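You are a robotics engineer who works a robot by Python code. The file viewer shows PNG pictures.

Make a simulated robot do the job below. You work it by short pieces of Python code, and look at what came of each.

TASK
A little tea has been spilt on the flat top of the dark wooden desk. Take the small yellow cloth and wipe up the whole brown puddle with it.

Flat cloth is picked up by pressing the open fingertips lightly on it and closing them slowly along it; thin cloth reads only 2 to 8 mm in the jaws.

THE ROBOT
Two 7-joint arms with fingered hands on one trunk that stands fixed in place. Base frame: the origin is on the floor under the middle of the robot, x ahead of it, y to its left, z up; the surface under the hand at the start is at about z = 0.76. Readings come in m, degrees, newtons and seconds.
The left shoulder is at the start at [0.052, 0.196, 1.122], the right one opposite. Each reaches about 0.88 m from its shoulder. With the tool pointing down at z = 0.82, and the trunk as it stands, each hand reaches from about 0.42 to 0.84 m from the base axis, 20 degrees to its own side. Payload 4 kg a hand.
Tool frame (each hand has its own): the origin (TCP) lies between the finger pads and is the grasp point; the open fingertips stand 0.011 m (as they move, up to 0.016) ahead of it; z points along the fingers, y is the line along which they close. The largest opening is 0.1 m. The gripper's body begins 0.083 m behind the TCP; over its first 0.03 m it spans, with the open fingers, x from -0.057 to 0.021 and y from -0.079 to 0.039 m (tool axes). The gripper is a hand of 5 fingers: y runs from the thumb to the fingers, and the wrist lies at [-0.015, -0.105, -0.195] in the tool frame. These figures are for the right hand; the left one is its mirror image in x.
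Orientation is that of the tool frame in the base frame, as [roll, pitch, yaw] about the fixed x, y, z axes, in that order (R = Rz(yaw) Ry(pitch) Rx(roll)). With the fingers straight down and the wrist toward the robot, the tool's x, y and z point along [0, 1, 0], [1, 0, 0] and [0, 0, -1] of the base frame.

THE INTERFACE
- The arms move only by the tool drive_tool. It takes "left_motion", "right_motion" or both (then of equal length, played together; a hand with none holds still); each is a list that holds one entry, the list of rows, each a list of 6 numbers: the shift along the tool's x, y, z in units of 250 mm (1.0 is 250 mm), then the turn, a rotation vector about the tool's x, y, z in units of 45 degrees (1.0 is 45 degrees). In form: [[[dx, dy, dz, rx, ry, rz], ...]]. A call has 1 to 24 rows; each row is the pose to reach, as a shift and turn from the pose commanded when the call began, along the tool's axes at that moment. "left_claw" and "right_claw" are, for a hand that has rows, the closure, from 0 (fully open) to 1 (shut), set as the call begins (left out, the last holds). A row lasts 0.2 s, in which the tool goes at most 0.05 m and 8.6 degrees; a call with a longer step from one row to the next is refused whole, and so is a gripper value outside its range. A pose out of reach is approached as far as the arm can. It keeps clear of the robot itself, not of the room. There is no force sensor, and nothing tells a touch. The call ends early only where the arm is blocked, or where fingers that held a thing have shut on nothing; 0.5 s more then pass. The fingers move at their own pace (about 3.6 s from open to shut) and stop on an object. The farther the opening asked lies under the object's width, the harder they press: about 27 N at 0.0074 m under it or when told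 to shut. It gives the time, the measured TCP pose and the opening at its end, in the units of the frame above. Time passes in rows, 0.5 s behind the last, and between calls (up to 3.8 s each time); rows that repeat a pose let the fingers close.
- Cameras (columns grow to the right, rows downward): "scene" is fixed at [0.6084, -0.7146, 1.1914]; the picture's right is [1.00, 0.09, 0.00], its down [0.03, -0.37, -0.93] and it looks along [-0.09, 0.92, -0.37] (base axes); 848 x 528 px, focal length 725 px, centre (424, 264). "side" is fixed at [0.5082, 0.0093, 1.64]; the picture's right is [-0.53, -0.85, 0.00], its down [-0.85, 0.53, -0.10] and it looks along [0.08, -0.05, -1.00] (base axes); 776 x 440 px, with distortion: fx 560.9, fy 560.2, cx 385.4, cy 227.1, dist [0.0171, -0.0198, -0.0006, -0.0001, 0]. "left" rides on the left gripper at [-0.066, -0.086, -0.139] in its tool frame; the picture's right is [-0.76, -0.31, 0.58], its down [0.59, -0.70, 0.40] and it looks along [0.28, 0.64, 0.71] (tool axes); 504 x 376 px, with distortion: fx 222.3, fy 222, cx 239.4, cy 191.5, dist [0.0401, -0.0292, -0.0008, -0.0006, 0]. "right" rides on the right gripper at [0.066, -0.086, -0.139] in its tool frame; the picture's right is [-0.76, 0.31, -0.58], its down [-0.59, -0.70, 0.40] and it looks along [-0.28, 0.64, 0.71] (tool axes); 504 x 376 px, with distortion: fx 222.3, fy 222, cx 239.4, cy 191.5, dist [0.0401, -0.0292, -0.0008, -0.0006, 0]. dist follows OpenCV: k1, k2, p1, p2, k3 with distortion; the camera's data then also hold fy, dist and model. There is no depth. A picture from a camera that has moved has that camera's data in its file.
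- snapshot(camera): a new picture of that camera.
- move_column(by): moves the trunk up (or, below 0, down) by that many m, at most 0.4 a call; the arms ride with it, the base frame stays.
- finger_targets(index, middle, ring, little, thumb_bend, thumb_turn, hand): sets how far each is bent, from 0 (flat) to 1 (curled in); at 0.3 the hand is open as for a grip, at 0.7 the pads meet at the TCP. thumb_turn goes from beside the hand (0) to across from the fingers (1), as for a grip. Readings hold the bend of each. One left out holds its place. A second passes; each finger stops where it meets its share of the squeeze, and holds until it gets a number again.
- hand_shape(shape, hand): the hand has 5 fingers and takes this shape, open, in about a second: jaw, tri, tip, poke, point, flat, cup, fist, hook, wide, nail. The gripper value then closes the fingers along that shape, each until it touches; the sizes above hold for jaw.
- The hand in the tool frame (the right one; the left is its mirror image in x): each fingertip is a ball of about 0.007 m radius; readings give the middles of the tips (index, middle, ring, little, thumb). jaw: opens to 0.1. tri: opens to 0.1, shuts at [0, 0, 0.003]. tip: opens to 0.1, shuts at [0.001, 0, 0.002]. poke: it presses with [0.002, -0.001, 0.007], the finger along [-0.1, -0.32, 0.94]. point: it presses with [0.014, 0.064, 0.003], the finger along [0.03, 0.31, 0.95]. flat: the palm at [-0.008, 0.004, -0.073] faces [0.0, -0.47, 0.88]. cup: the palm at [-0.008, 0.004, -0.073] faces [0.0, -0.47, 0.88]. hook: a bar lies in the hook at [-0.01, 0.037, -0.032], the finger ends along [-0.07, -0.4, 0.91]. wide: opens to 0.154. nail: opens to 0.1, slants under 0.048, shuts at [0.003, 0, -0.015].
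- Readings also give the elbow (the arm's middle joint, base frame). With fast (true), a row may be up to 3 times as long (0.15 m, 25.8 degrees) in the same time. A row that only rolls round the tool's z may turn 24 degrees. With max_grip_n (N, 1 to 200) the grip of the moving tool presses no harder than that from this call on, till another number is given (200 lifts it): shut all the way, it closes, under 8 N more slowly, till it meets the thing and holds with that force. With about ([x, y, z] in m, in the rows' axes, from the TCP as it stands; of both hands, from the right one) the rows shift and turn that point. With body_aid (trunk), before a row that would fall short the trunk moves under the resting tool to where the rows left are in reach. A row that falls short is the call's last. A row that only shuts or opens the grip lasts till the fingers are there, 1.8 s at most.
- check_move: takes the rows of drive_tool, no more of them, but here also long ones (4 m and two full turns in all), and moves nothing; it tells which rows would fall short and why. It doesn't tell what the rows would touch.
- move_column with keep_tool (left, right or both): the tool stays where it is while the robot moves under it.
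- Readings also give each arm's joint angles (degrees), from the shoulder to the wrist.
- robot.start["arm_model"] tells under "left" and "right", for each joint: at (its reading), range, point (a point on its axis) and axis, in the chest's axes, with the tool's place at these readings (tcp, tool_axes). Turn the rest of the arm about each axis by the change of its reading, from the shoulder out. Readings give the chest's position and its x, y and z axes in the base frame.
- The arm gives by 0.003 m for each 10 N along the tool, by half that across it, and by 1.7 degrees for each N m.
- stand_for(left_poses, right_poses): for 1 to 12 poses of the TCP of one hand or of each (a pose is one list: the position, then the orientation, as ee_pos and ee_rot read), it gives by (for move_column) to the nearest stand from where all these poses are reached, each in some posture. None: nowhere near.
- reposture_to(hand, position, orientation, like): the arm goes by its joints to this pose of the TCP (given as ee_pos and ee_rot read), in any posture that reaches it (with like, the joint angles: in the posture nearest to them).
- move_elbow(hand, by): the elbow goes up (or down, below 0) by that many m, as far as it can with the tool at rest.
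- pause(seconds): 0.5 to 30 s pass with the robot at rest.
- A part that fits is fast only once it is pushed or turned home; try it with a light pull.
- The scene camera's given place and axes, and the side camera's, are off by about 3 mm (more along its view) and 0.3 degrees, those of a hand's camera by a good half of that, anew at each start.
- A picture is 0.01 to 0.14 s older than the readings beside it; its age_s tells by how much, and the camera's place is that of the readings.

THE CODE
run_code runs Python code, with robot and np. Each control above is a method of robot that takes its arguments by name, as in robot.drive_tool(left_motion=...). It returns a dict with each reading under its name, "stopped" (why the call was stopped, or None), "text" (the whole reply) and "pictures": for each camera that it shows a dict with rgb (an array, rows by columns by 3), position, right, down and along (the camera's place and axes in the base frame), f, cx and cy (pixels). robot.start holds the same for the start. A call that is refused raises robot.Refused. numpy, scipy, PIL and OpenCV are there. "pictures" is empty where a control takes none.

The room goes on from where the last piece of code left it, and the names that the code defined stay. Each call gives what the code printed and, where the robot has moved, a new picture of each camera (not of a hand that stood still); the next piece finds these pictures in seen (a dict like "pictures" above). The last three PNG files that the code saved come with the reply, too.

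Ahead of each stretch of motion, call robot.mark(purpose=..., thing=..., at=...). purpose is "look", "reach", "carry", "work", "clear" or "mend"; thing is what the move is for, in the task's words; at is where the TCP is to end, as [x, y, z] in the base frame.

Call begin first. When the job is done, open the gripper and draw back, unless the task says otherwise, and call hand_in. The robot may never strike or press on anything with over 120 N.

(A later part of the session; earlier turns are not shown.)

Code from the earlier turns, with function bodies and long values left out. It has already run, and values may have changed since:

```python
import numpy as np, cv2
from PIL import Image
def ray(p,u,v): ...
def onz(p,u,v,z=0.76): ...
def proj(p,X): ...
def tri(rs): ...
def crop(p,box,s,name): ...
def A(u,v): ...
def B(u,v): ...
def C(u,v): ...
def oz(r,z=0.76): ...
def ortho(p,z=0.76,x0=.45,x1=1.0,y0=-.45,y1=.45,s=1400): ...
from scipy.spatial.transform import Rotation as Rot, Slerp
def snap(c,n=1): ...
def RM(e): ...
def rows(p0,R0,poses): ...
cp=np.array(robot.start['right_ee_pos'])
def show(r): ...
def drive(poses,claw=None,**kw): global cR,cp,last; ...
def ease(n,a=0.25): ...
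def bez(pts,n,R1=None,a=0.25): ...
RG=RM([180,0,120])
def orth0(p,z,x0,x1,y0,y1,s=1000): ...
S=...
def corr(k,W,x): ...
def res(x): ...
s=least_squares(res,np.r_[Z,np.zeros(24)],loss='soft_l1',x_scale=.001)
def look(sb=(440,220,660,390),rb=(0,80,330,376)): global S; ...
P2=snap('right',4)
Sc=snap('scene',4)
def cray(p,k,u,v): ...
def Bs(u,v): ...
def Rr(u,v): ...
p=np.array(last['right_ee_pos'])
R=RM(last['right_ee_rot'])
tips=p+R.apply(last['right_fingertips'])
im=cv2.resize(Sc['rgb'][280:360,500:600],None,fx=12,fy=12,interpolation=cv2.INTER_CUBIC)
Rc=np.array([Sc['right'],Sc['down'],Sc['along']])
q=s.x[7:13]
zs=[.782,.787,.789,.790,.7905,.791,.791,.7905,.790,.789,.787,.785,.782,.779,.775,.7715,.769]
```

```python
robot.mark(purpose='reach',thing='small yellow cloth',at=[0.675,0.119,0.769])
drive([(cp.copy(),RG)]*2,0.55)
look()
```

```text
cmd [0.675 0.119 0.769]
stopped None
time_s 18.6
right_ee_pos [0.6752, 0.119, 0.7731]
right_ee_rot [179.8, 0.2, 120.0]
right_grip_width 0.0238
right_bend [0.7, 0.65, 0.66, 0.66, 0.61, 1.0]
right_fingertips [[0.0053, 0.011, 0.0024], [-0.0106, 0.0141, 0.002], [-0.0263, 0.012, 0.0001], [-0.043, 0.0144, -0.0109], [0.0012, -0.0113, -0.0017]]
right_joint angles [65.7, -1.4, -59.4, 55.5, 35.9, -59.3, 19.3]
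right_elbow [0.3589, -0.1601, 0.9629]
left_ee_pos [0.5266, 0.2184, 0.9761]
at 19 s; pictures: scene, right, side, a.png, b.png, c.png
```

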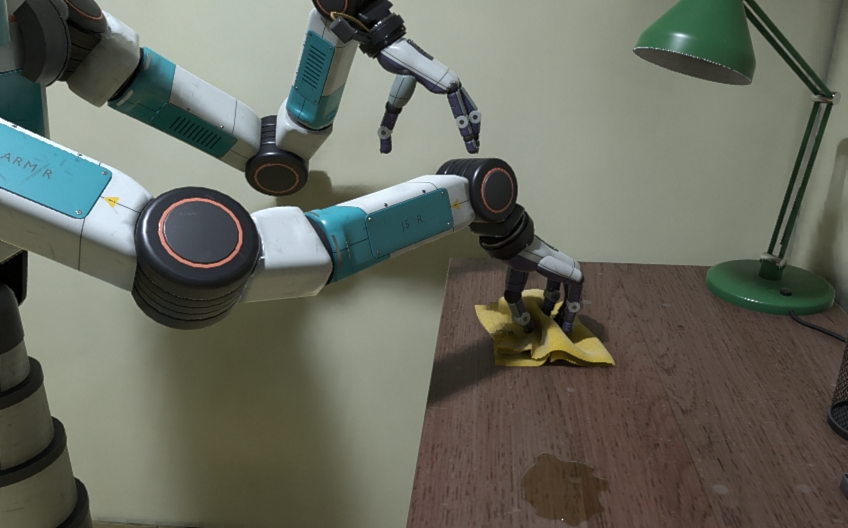

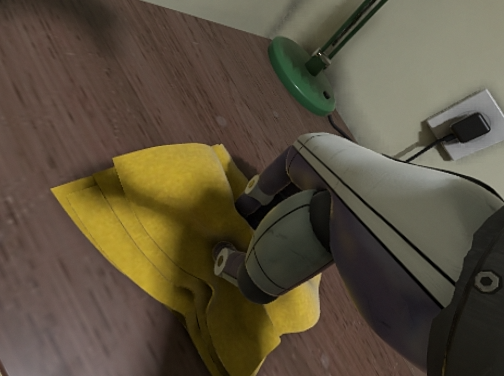

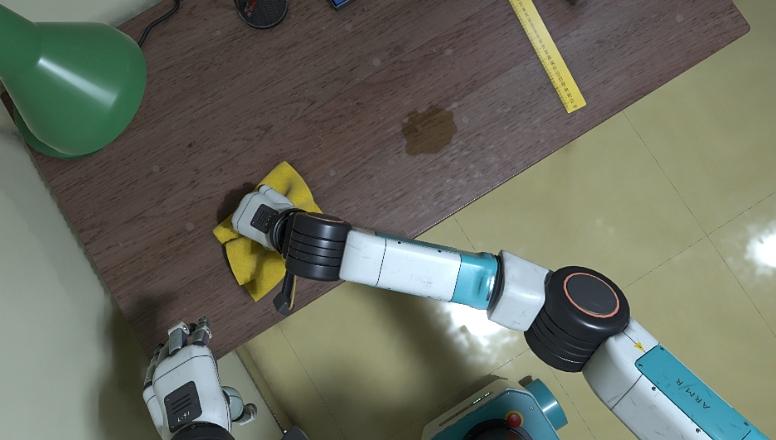

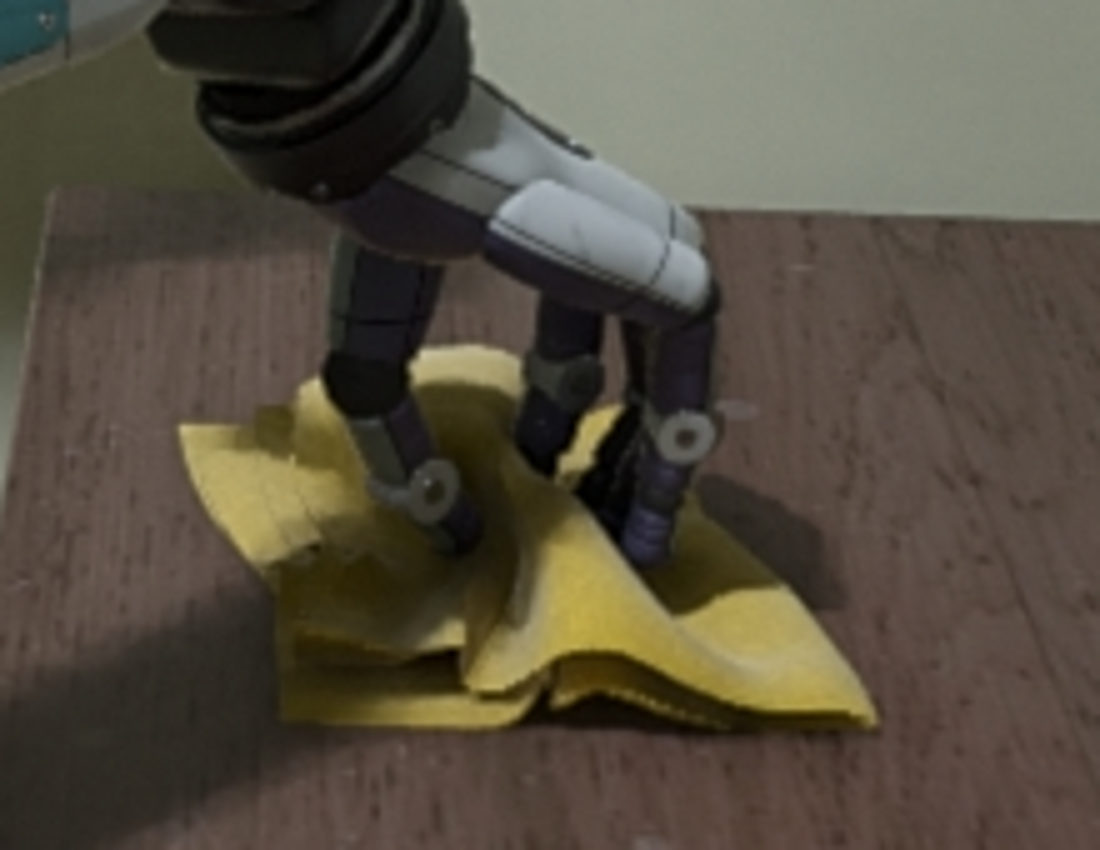

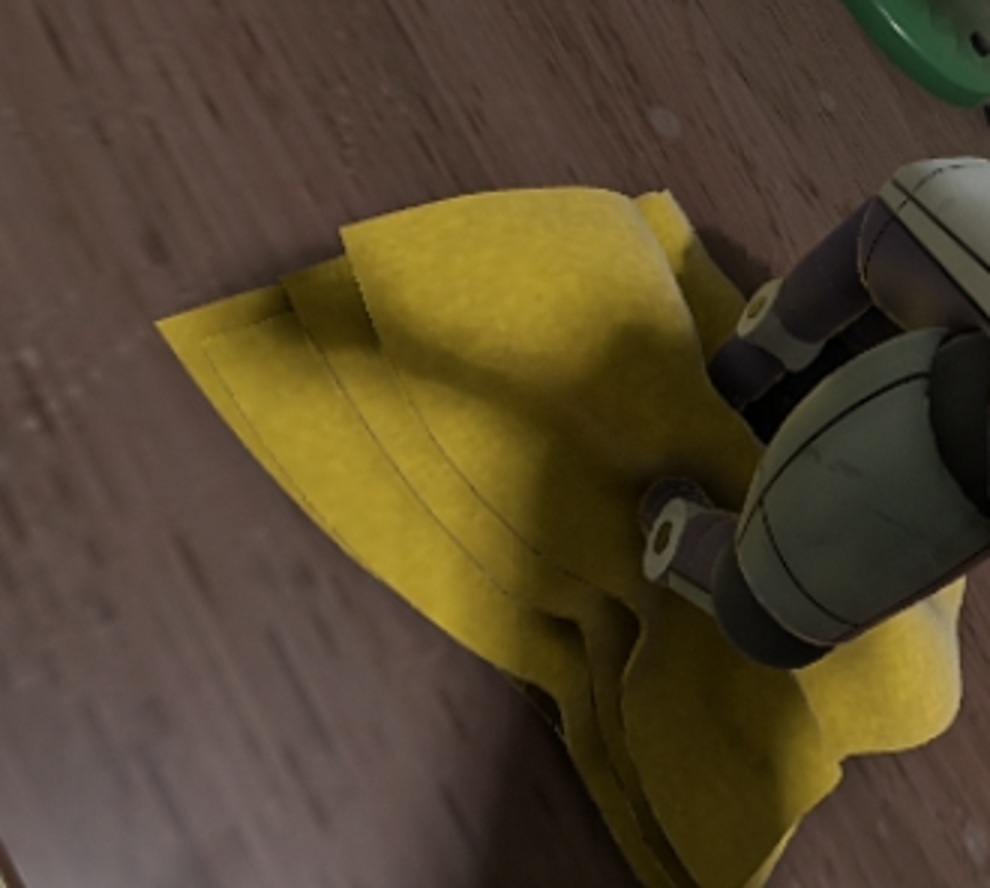

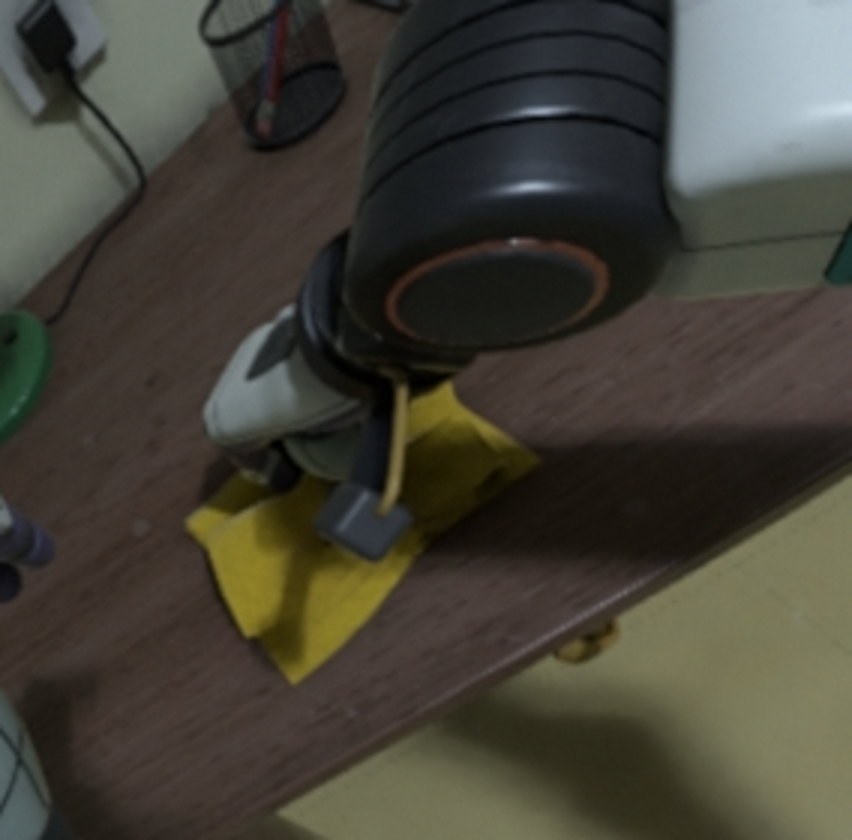

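```python
drive([(cp.copy(),RG)],1.0)
look()
```

```text
cmd [0.675 0.119 0.769]
stopped None
time_s 20.4
right_ee_pos [0.6736, 0.119, 0.7742]
right_ee_rot [179.8, 0.1, 120.0]
right_grip_width 0.001
right_bend [0.71, 0.71, 0.71, 0.73, 0.65, 1.0]
right_fingertips [[0.0067, 0.0054, 0.0017], [-0.0133, 0.0053, 0.0026], [-0.0284, 0.0019, 0.0009], [-0.0426, 0.0019, -0.0136], [0.0012, -0.0107, 0.0012]]
right_joint angles [65.8, -1.4, -59.4, 55.6, 36.1, -59.5, 19.2]
right_elbow [0.3553, -0.1616, 0.9631]
left_ee_pos [0.5262, 0.2185, 0.9762]
at 21 s; pictures: scene, right, side, a.png, b.png, c.png
```

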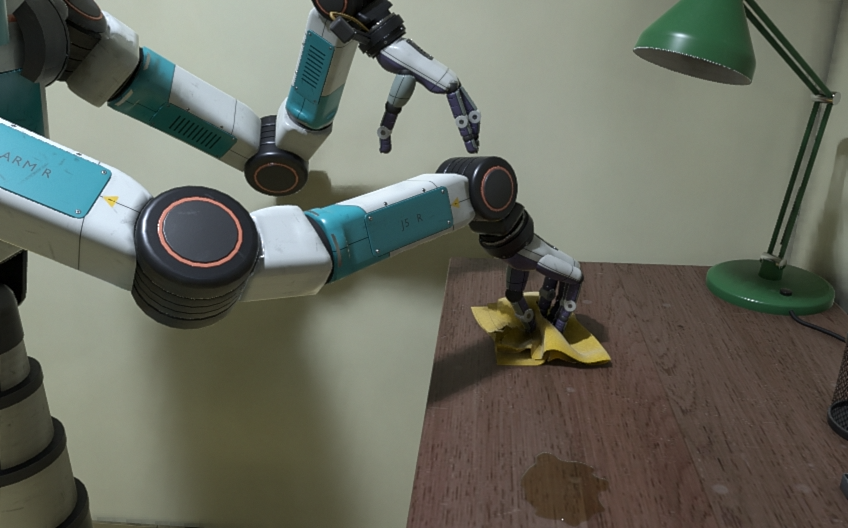

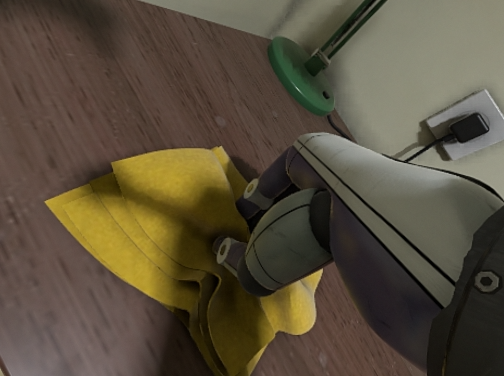

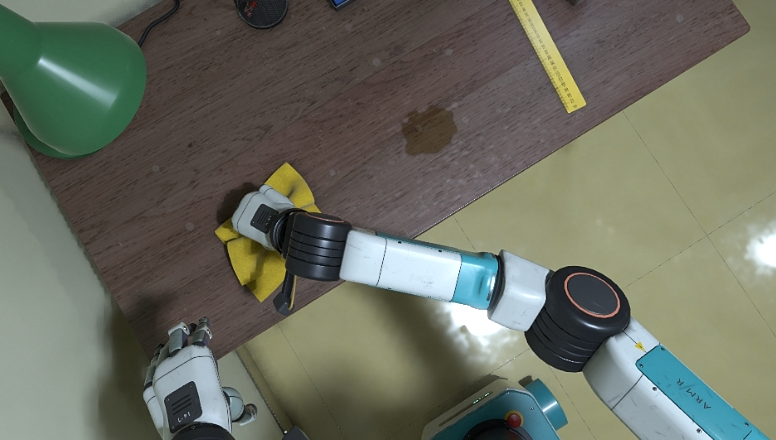

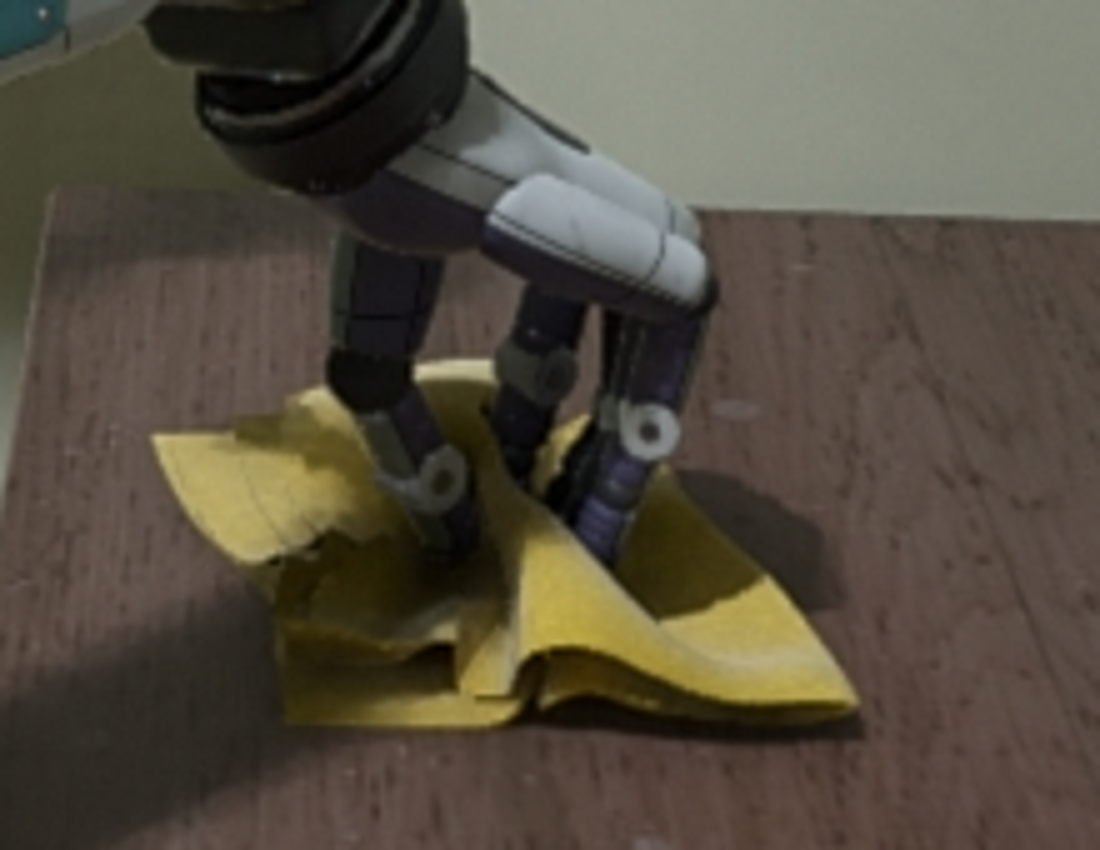

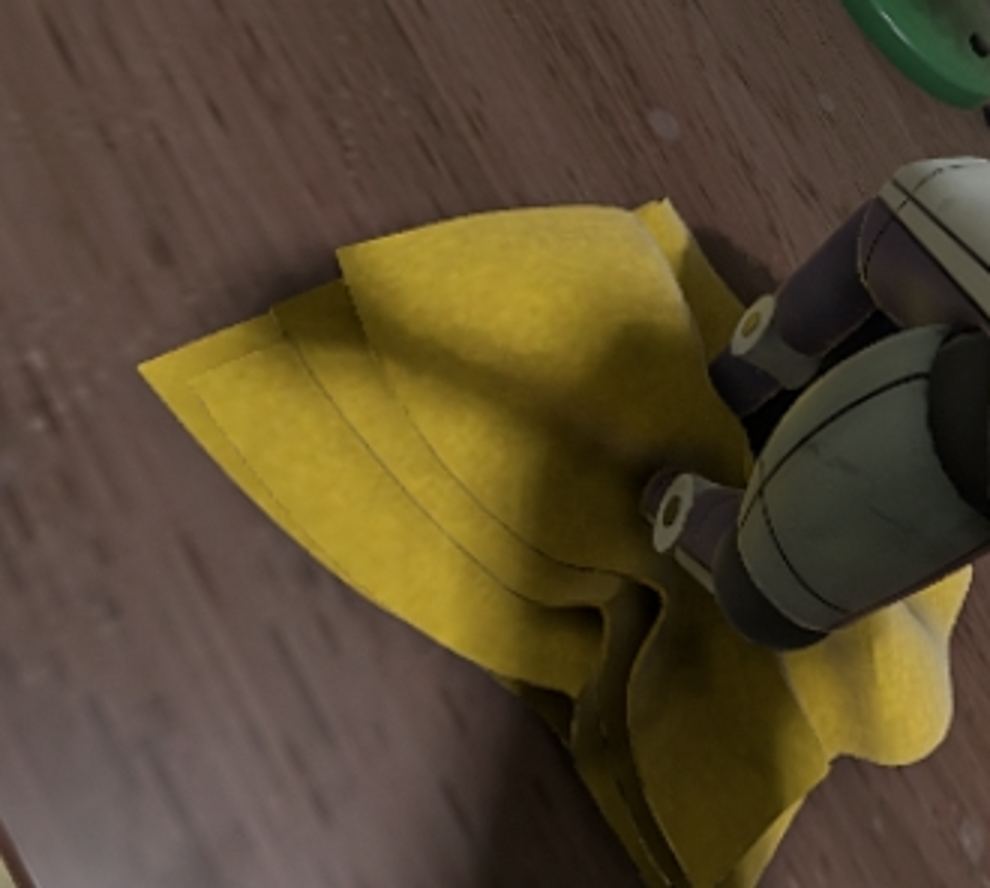

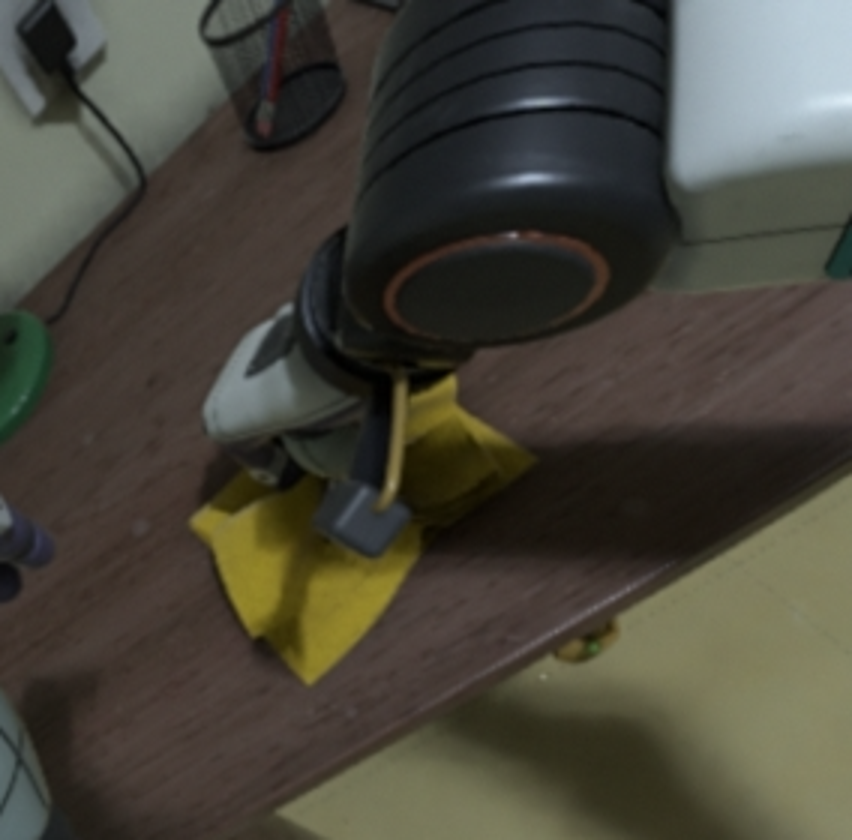

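```python
robot.mark(purpose='carry',thing='small yellow cloth',at=[0.677,0.0,0.825])
ps=bez([cp,[.675,.119,.82],[.676,.085,.828],[.677,0.0,.825]],8,RG,a=.35)
drive(ps)
look((440,220,680,440))
```

```text
cmd [0.677 0.    0.825]
stopped None
time_s 22.7
right_ee_pos [0.6747, -0.0011, 0.8261]
right_ee_rot [-179.9, 0.1, 120.0]
right_grip_width 0.0
right_bend [0.71, 0.71, 0.72, 0.73, 0.66, 1.0]
right_fingertips [[0.0059, 0.0057, 0.0025], [-0.0131, 0.0041, 0.0037], [-0.0281, 0.0009, 0.0005], [-0.0426, 0.0019, -0.0136], [0.0006, -0.0104, 0.0023]]
right_joint angles [65.5, 15.8, -54.6, 73.8, 44.3, -67.6, 14.9]
right_elbow [0.3512, -0.2648, 0.9657]
left_ee_pos [0.5269, 0.2193, 0.9764]
at 23 s; pictures: scene, right, side, a.png, b.png, c.png
```

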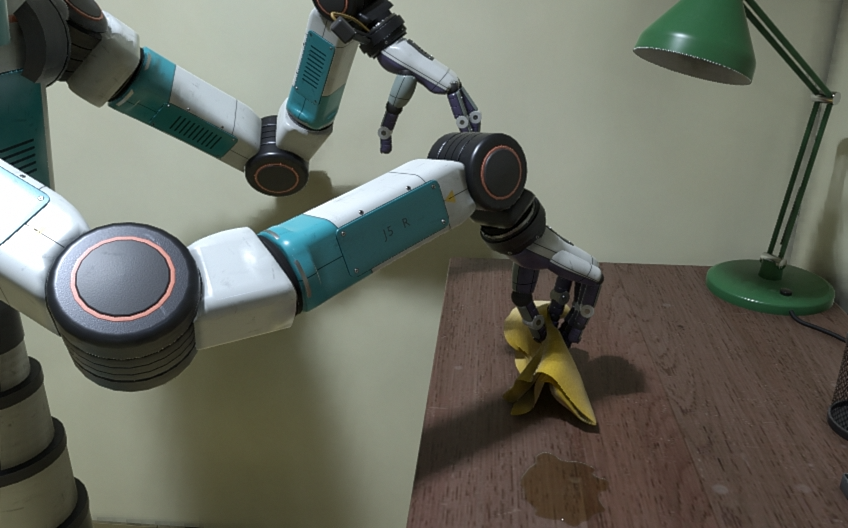

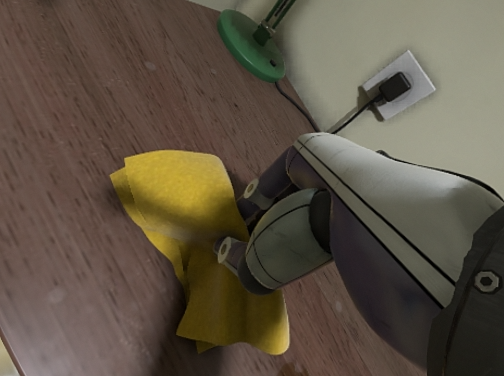

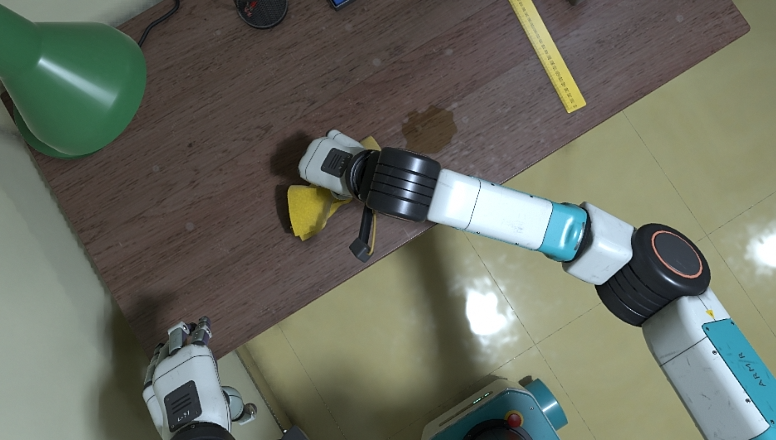

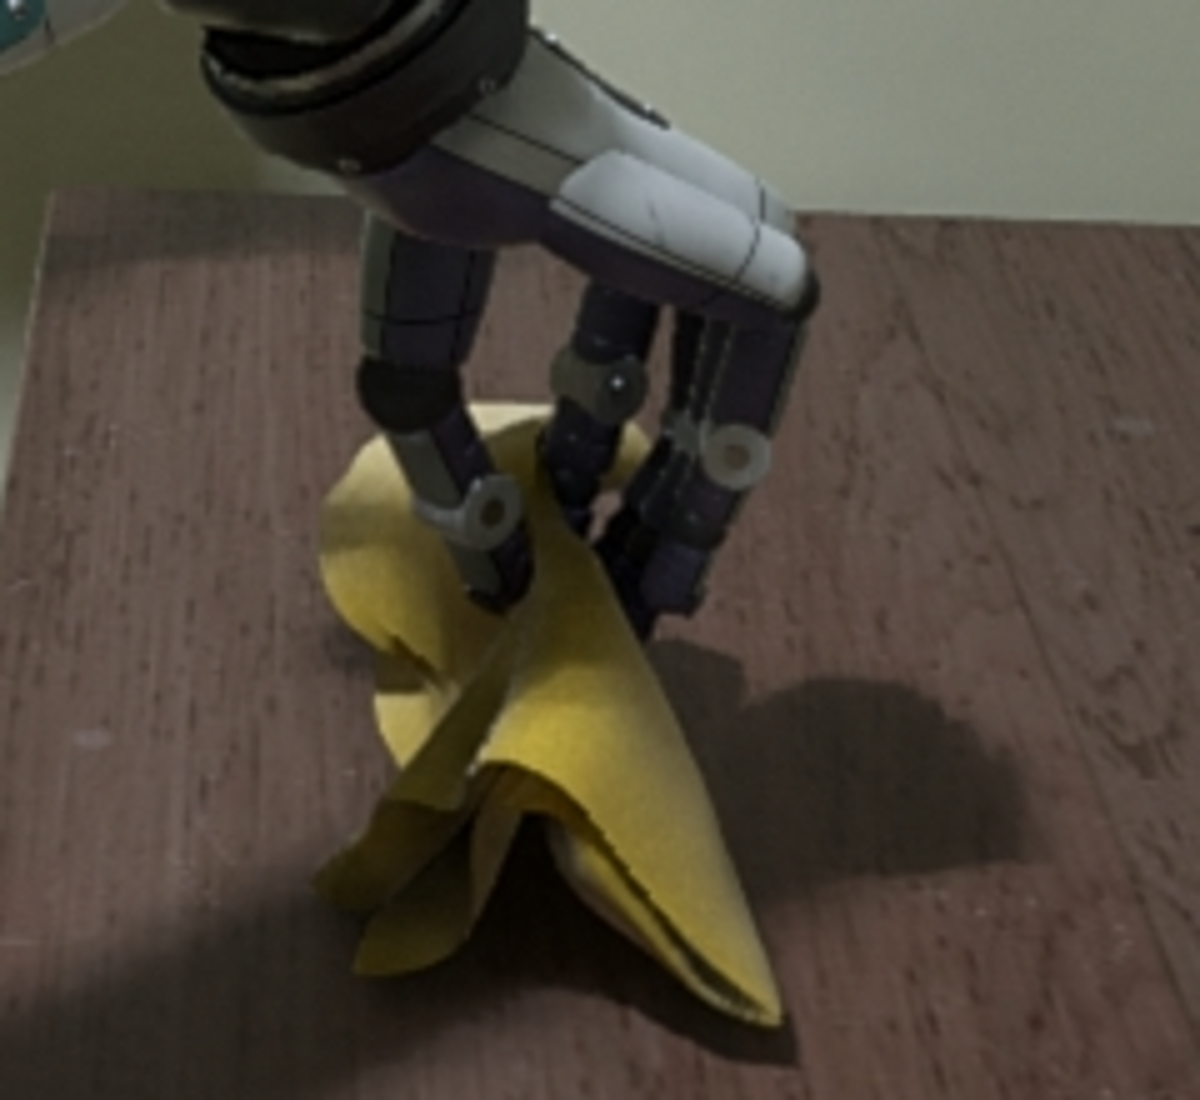

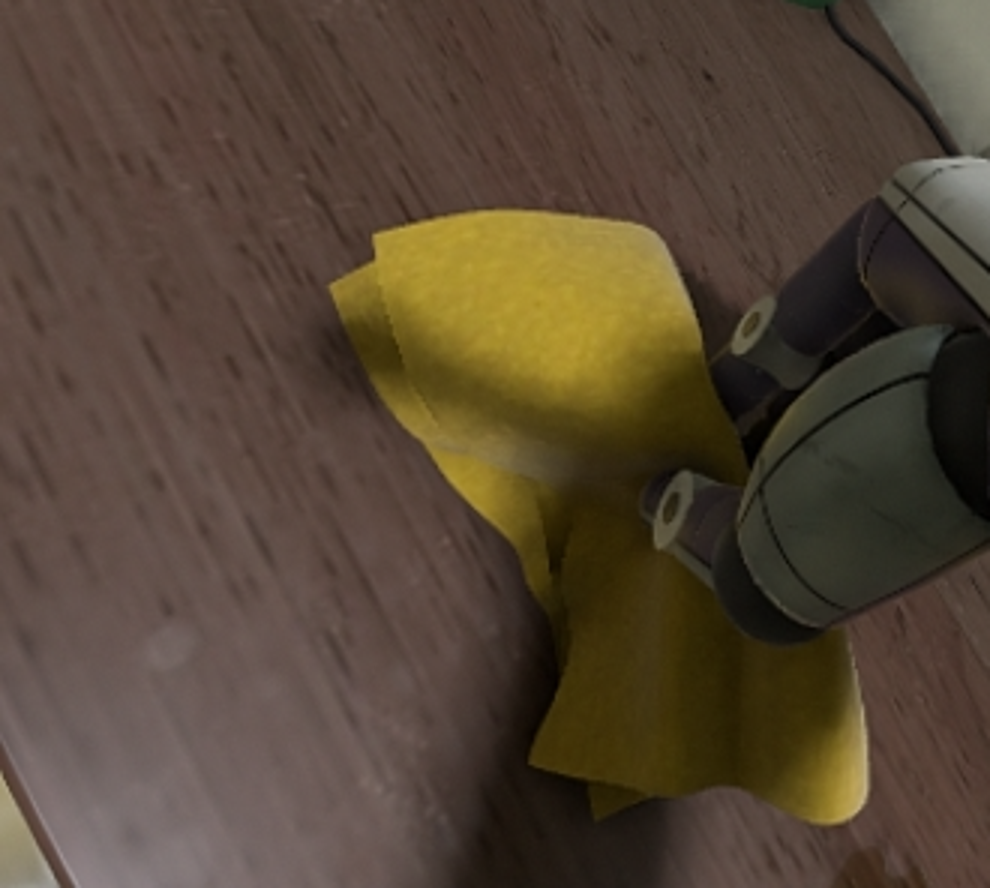

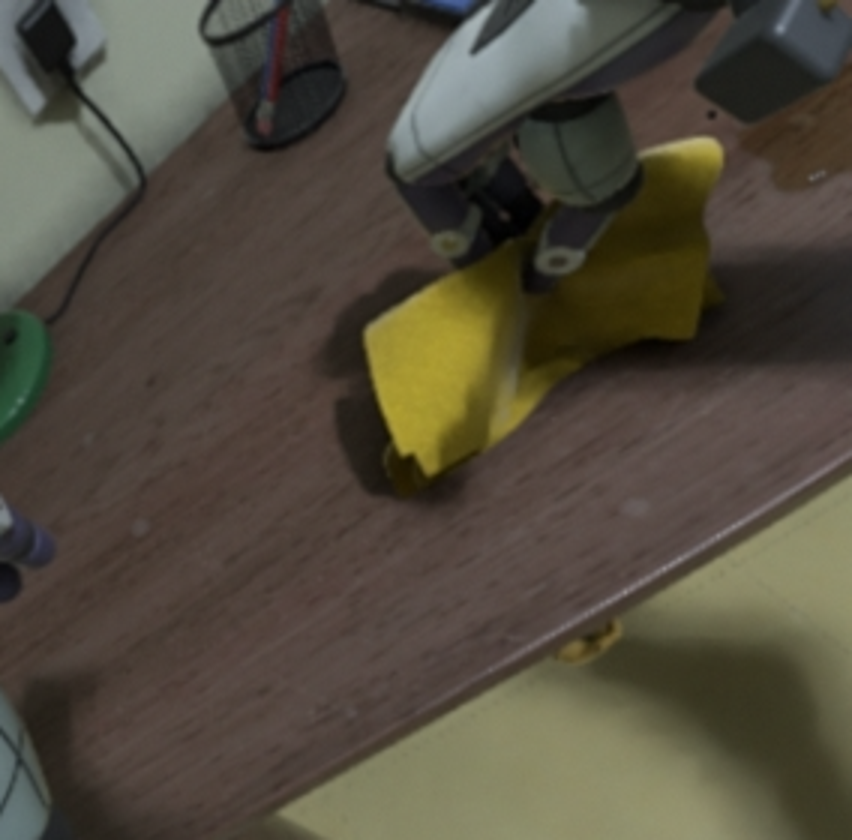

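```python
robot.mark(purpose='carry',thing='small yellow cloth',at=[0.68,-0.115,0.7725])
ps=bez([cp,[.679,-.09,.835],[.68,-.115,.835],[.68,-.115,.7725]],9,RG,a=.4)
drive(ps)
look((440,260,700,528),(0,80,400,376))
```

```text
cmd [ 0.68   -0.115   0.7725]
stopped None
time_s 24.8
right_ee_pos [0.6815, -0.1165, 0.7784]
right_ee_rot [179.8, 0.1, 119.9]
right_grip_width 0.0
right_bend [0.71, 0.71, 0.72, 0.73, 0.65, 1.0]
right_fingertips [[0.0059, 0.0057, 0.0025], [-0.0131, 0.0041, 0.0037], [-0.0283, 0.0, 0.0015], [-0.0426, 0.0019, -0.0136], [0.0006, -0.0104, 0.0023]]
right_joint angles [59.7, 27.4, -51.4, 73.7, 51.6, -60.2, 3.3]
right_elbow [0.3177, -0.3339, 0.9505]
left_ee_pos [0.5254, 0.2183, 0.976]
at 25 s; pictures: scene, right, side, a.png, b.png, c.png
```

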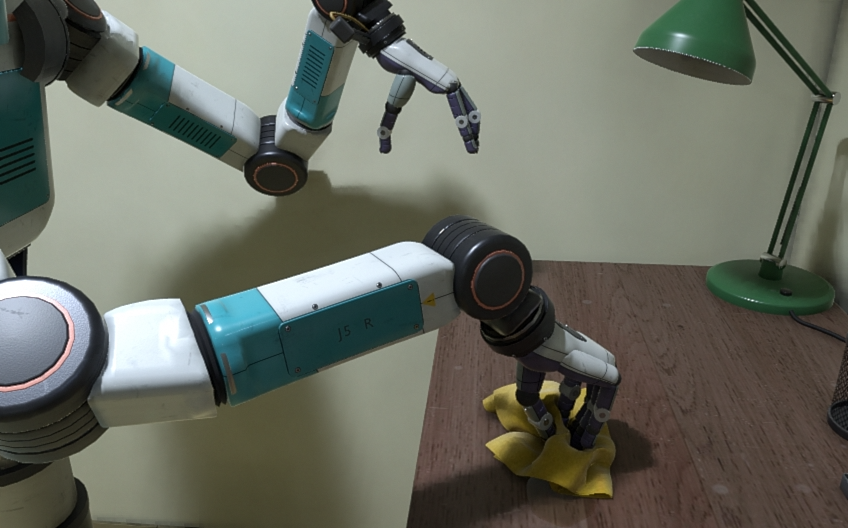

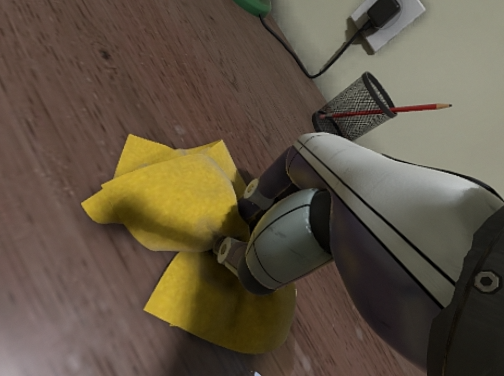

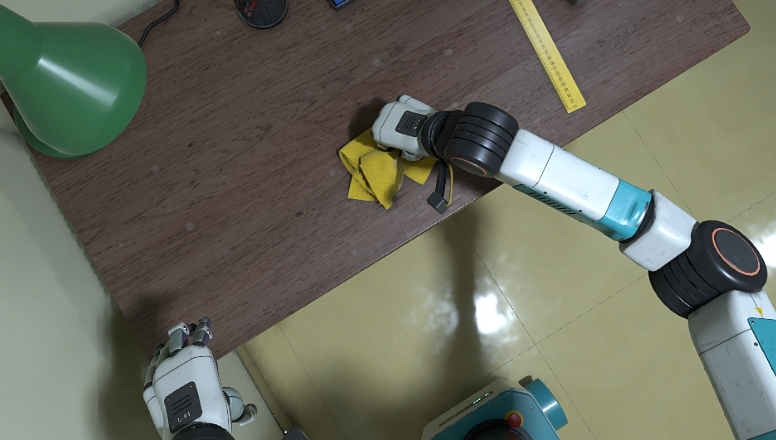

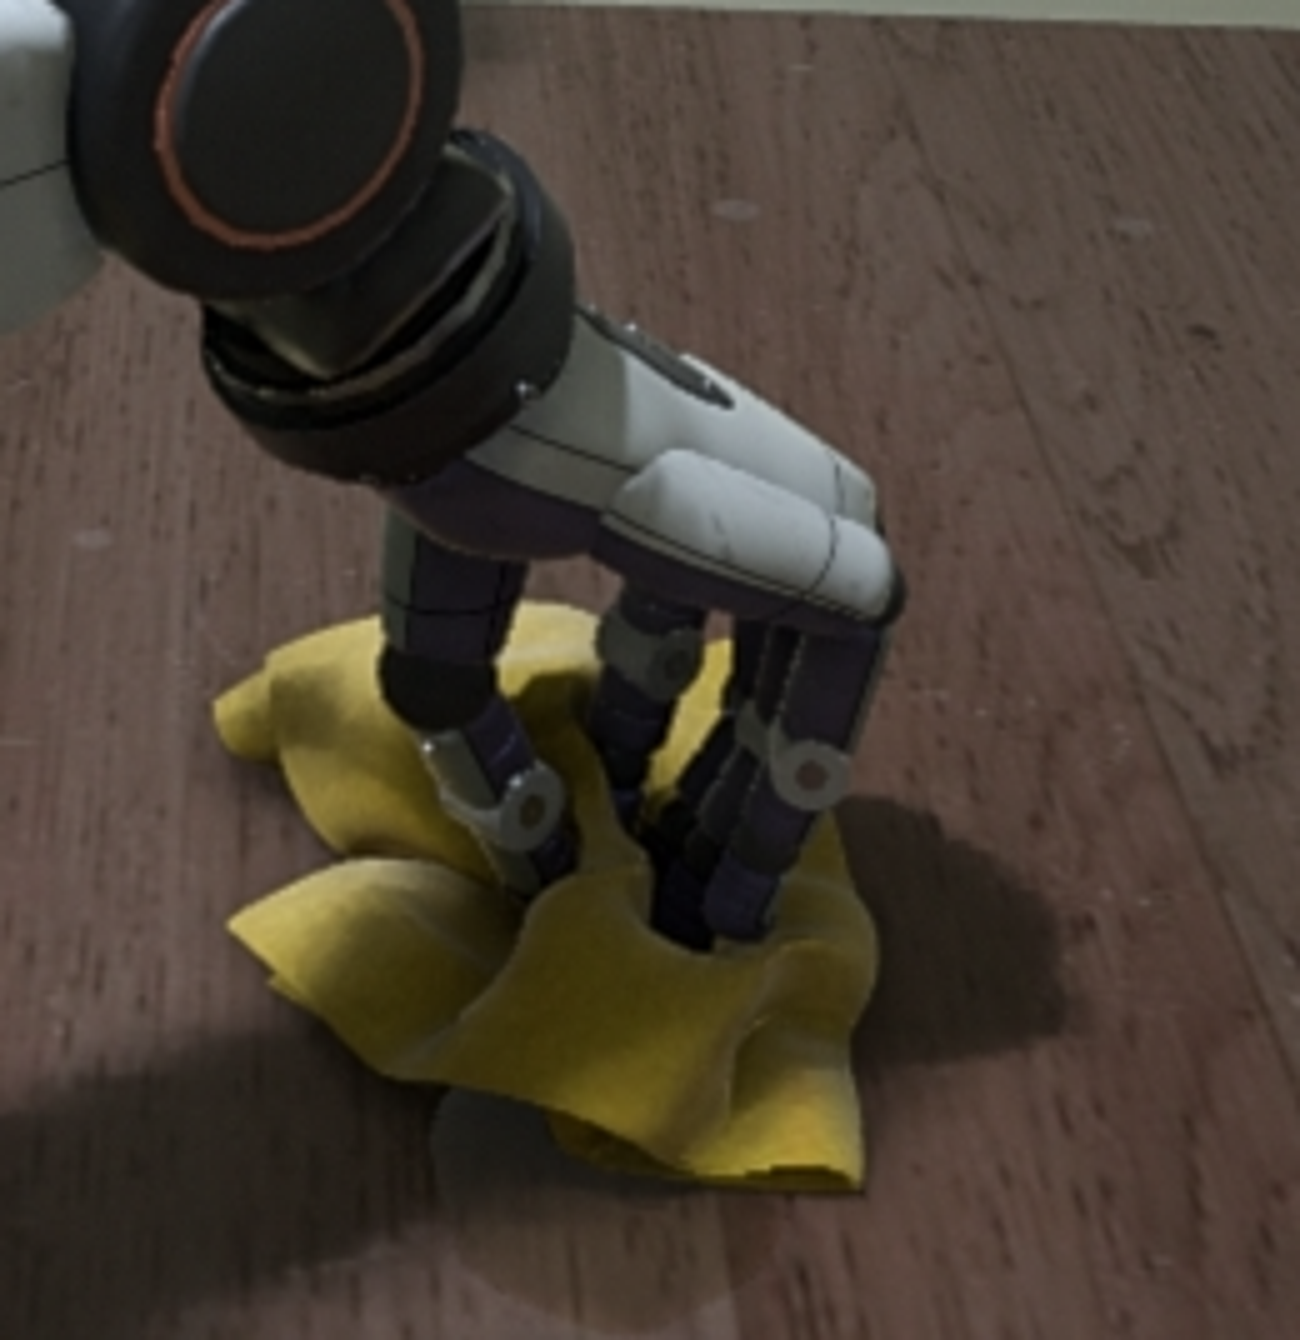

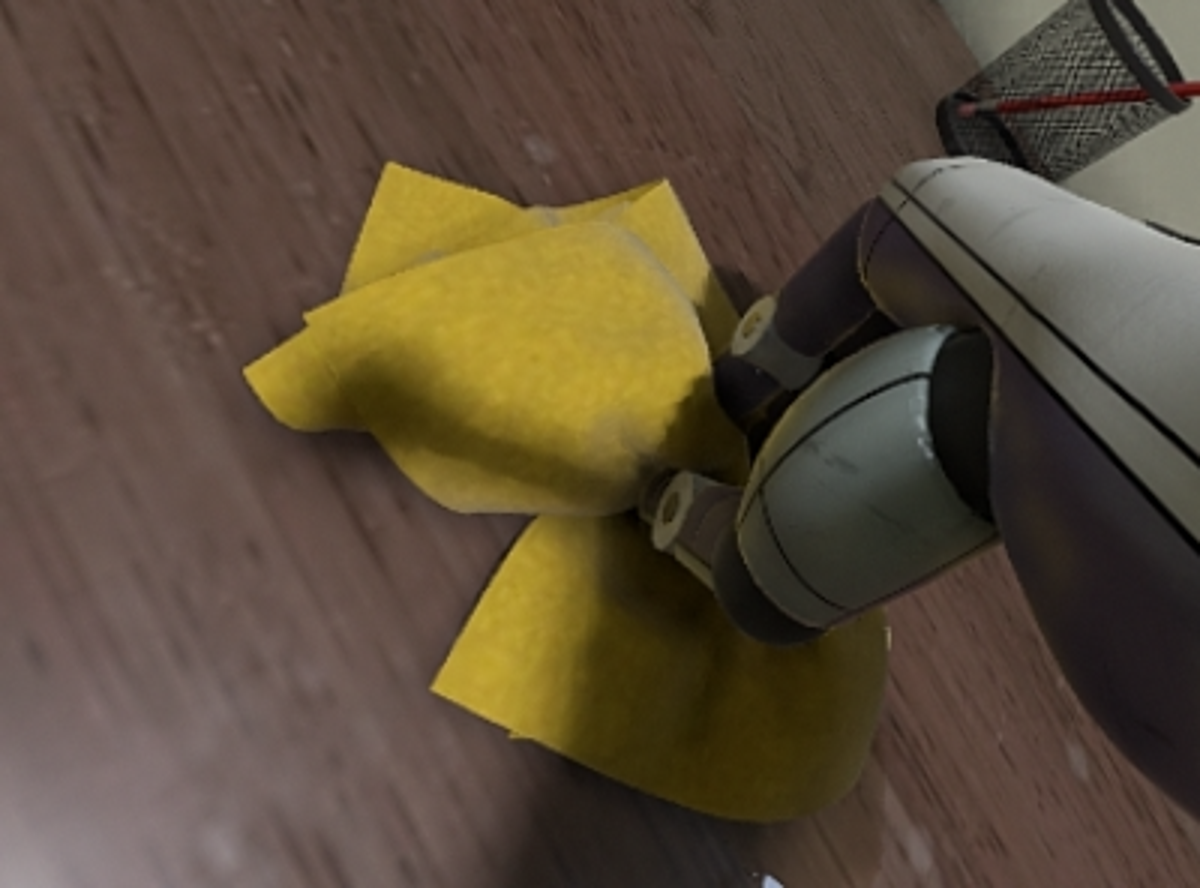

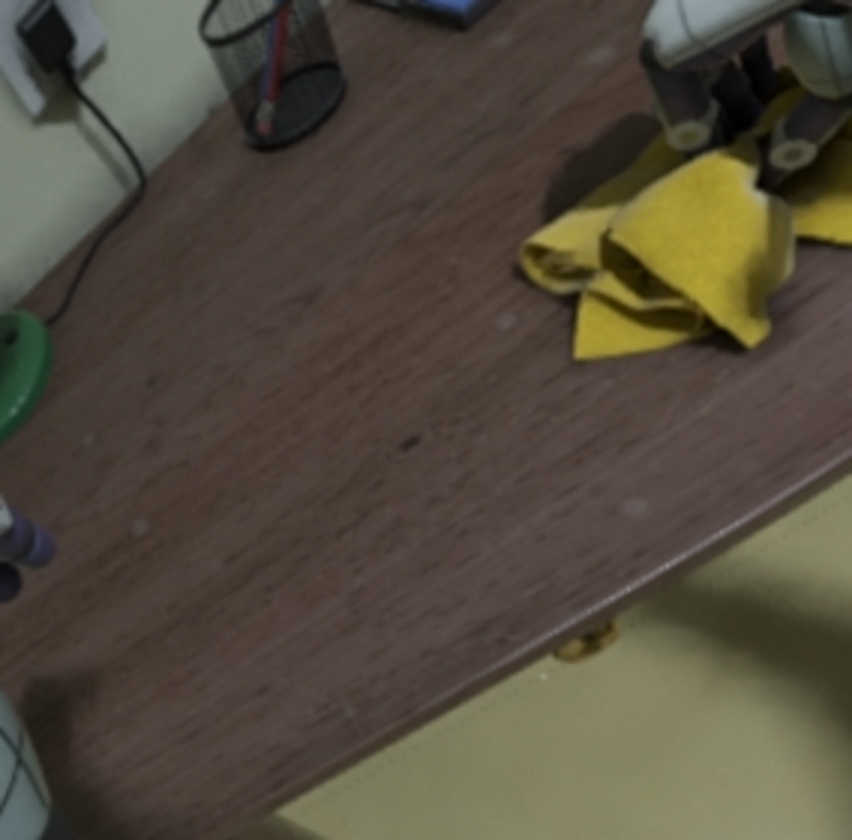

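```python
from scipy.interpolate import CubicSpline
def spl(pts,n,a=.12):
    pts=np.array(pts,float); t=np.r_[0,np.cumsum(np.linalg.norm(np.diff(pts,axis=0),axis=1))]
    tt=np.linspace(0,t[-1],800); q=CubicSpline(t,pts,bc_type='natural')(tt); q[:,2]=np.interp(tt,t,pts[:,2])
    s_=np.r_[0,np.cumsum(np.linalg.norm(np.diff(q,axis=0),axis=1))]; print('len',s_[-1]); s_/=s_[-1]
    return [(np.array([np.interp(u,s_,q[:,k]) for k in range(3)]),RG) for u in ease(n,a)]
zw=.7745
ps=spl([cp,[.679,-.125,zw],[.675,-.17,zw],[.675,-.215,zw],[.69,-.232,zw],[.707,-.212,zw],[.71,-.17,zw],[.703,-.13,zw],[.678,-.112,zw]],22)
robot.mark(purpose='work',thing='brown puddle',at=[.678,-.112,zw])
drive(ps)
look((440,260,700,528),(0,80,400,376))
```

```text
len 0.2671061780598706
cmd [ 0.678  -0.112   0.7745]
stopped None
time_s 29.5
right_ee_pos [0.6785, -0.1134, 0.7772]
right_ee_rot [179.9, 0.3, 120.0]
right_grip_width 0.0
right_bend [0.71, 0.71, 0.72, 0.73, 0.66, 1.0]
right_fingertips [[0.0059, 0.0057, 0.0025], [-0.0134, 0.0024, 0.0039], [-0.0272, -0.0001, 0.0002], [-0.0426, 0.0019, -0.0136], [0.0006, -0.0104, 0.0023]]
right_joint angles [59.6, 27.5, -52.1, 74.6, 51.2, -60.4, 4.4]
right_elbow [0.3186, -0.331, 0.9503]
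left_ee_pos [0.5264, 0.2191, 0.9773]
at 30 s; pictures: scene, right, side, a.png, b.png, c.png
```

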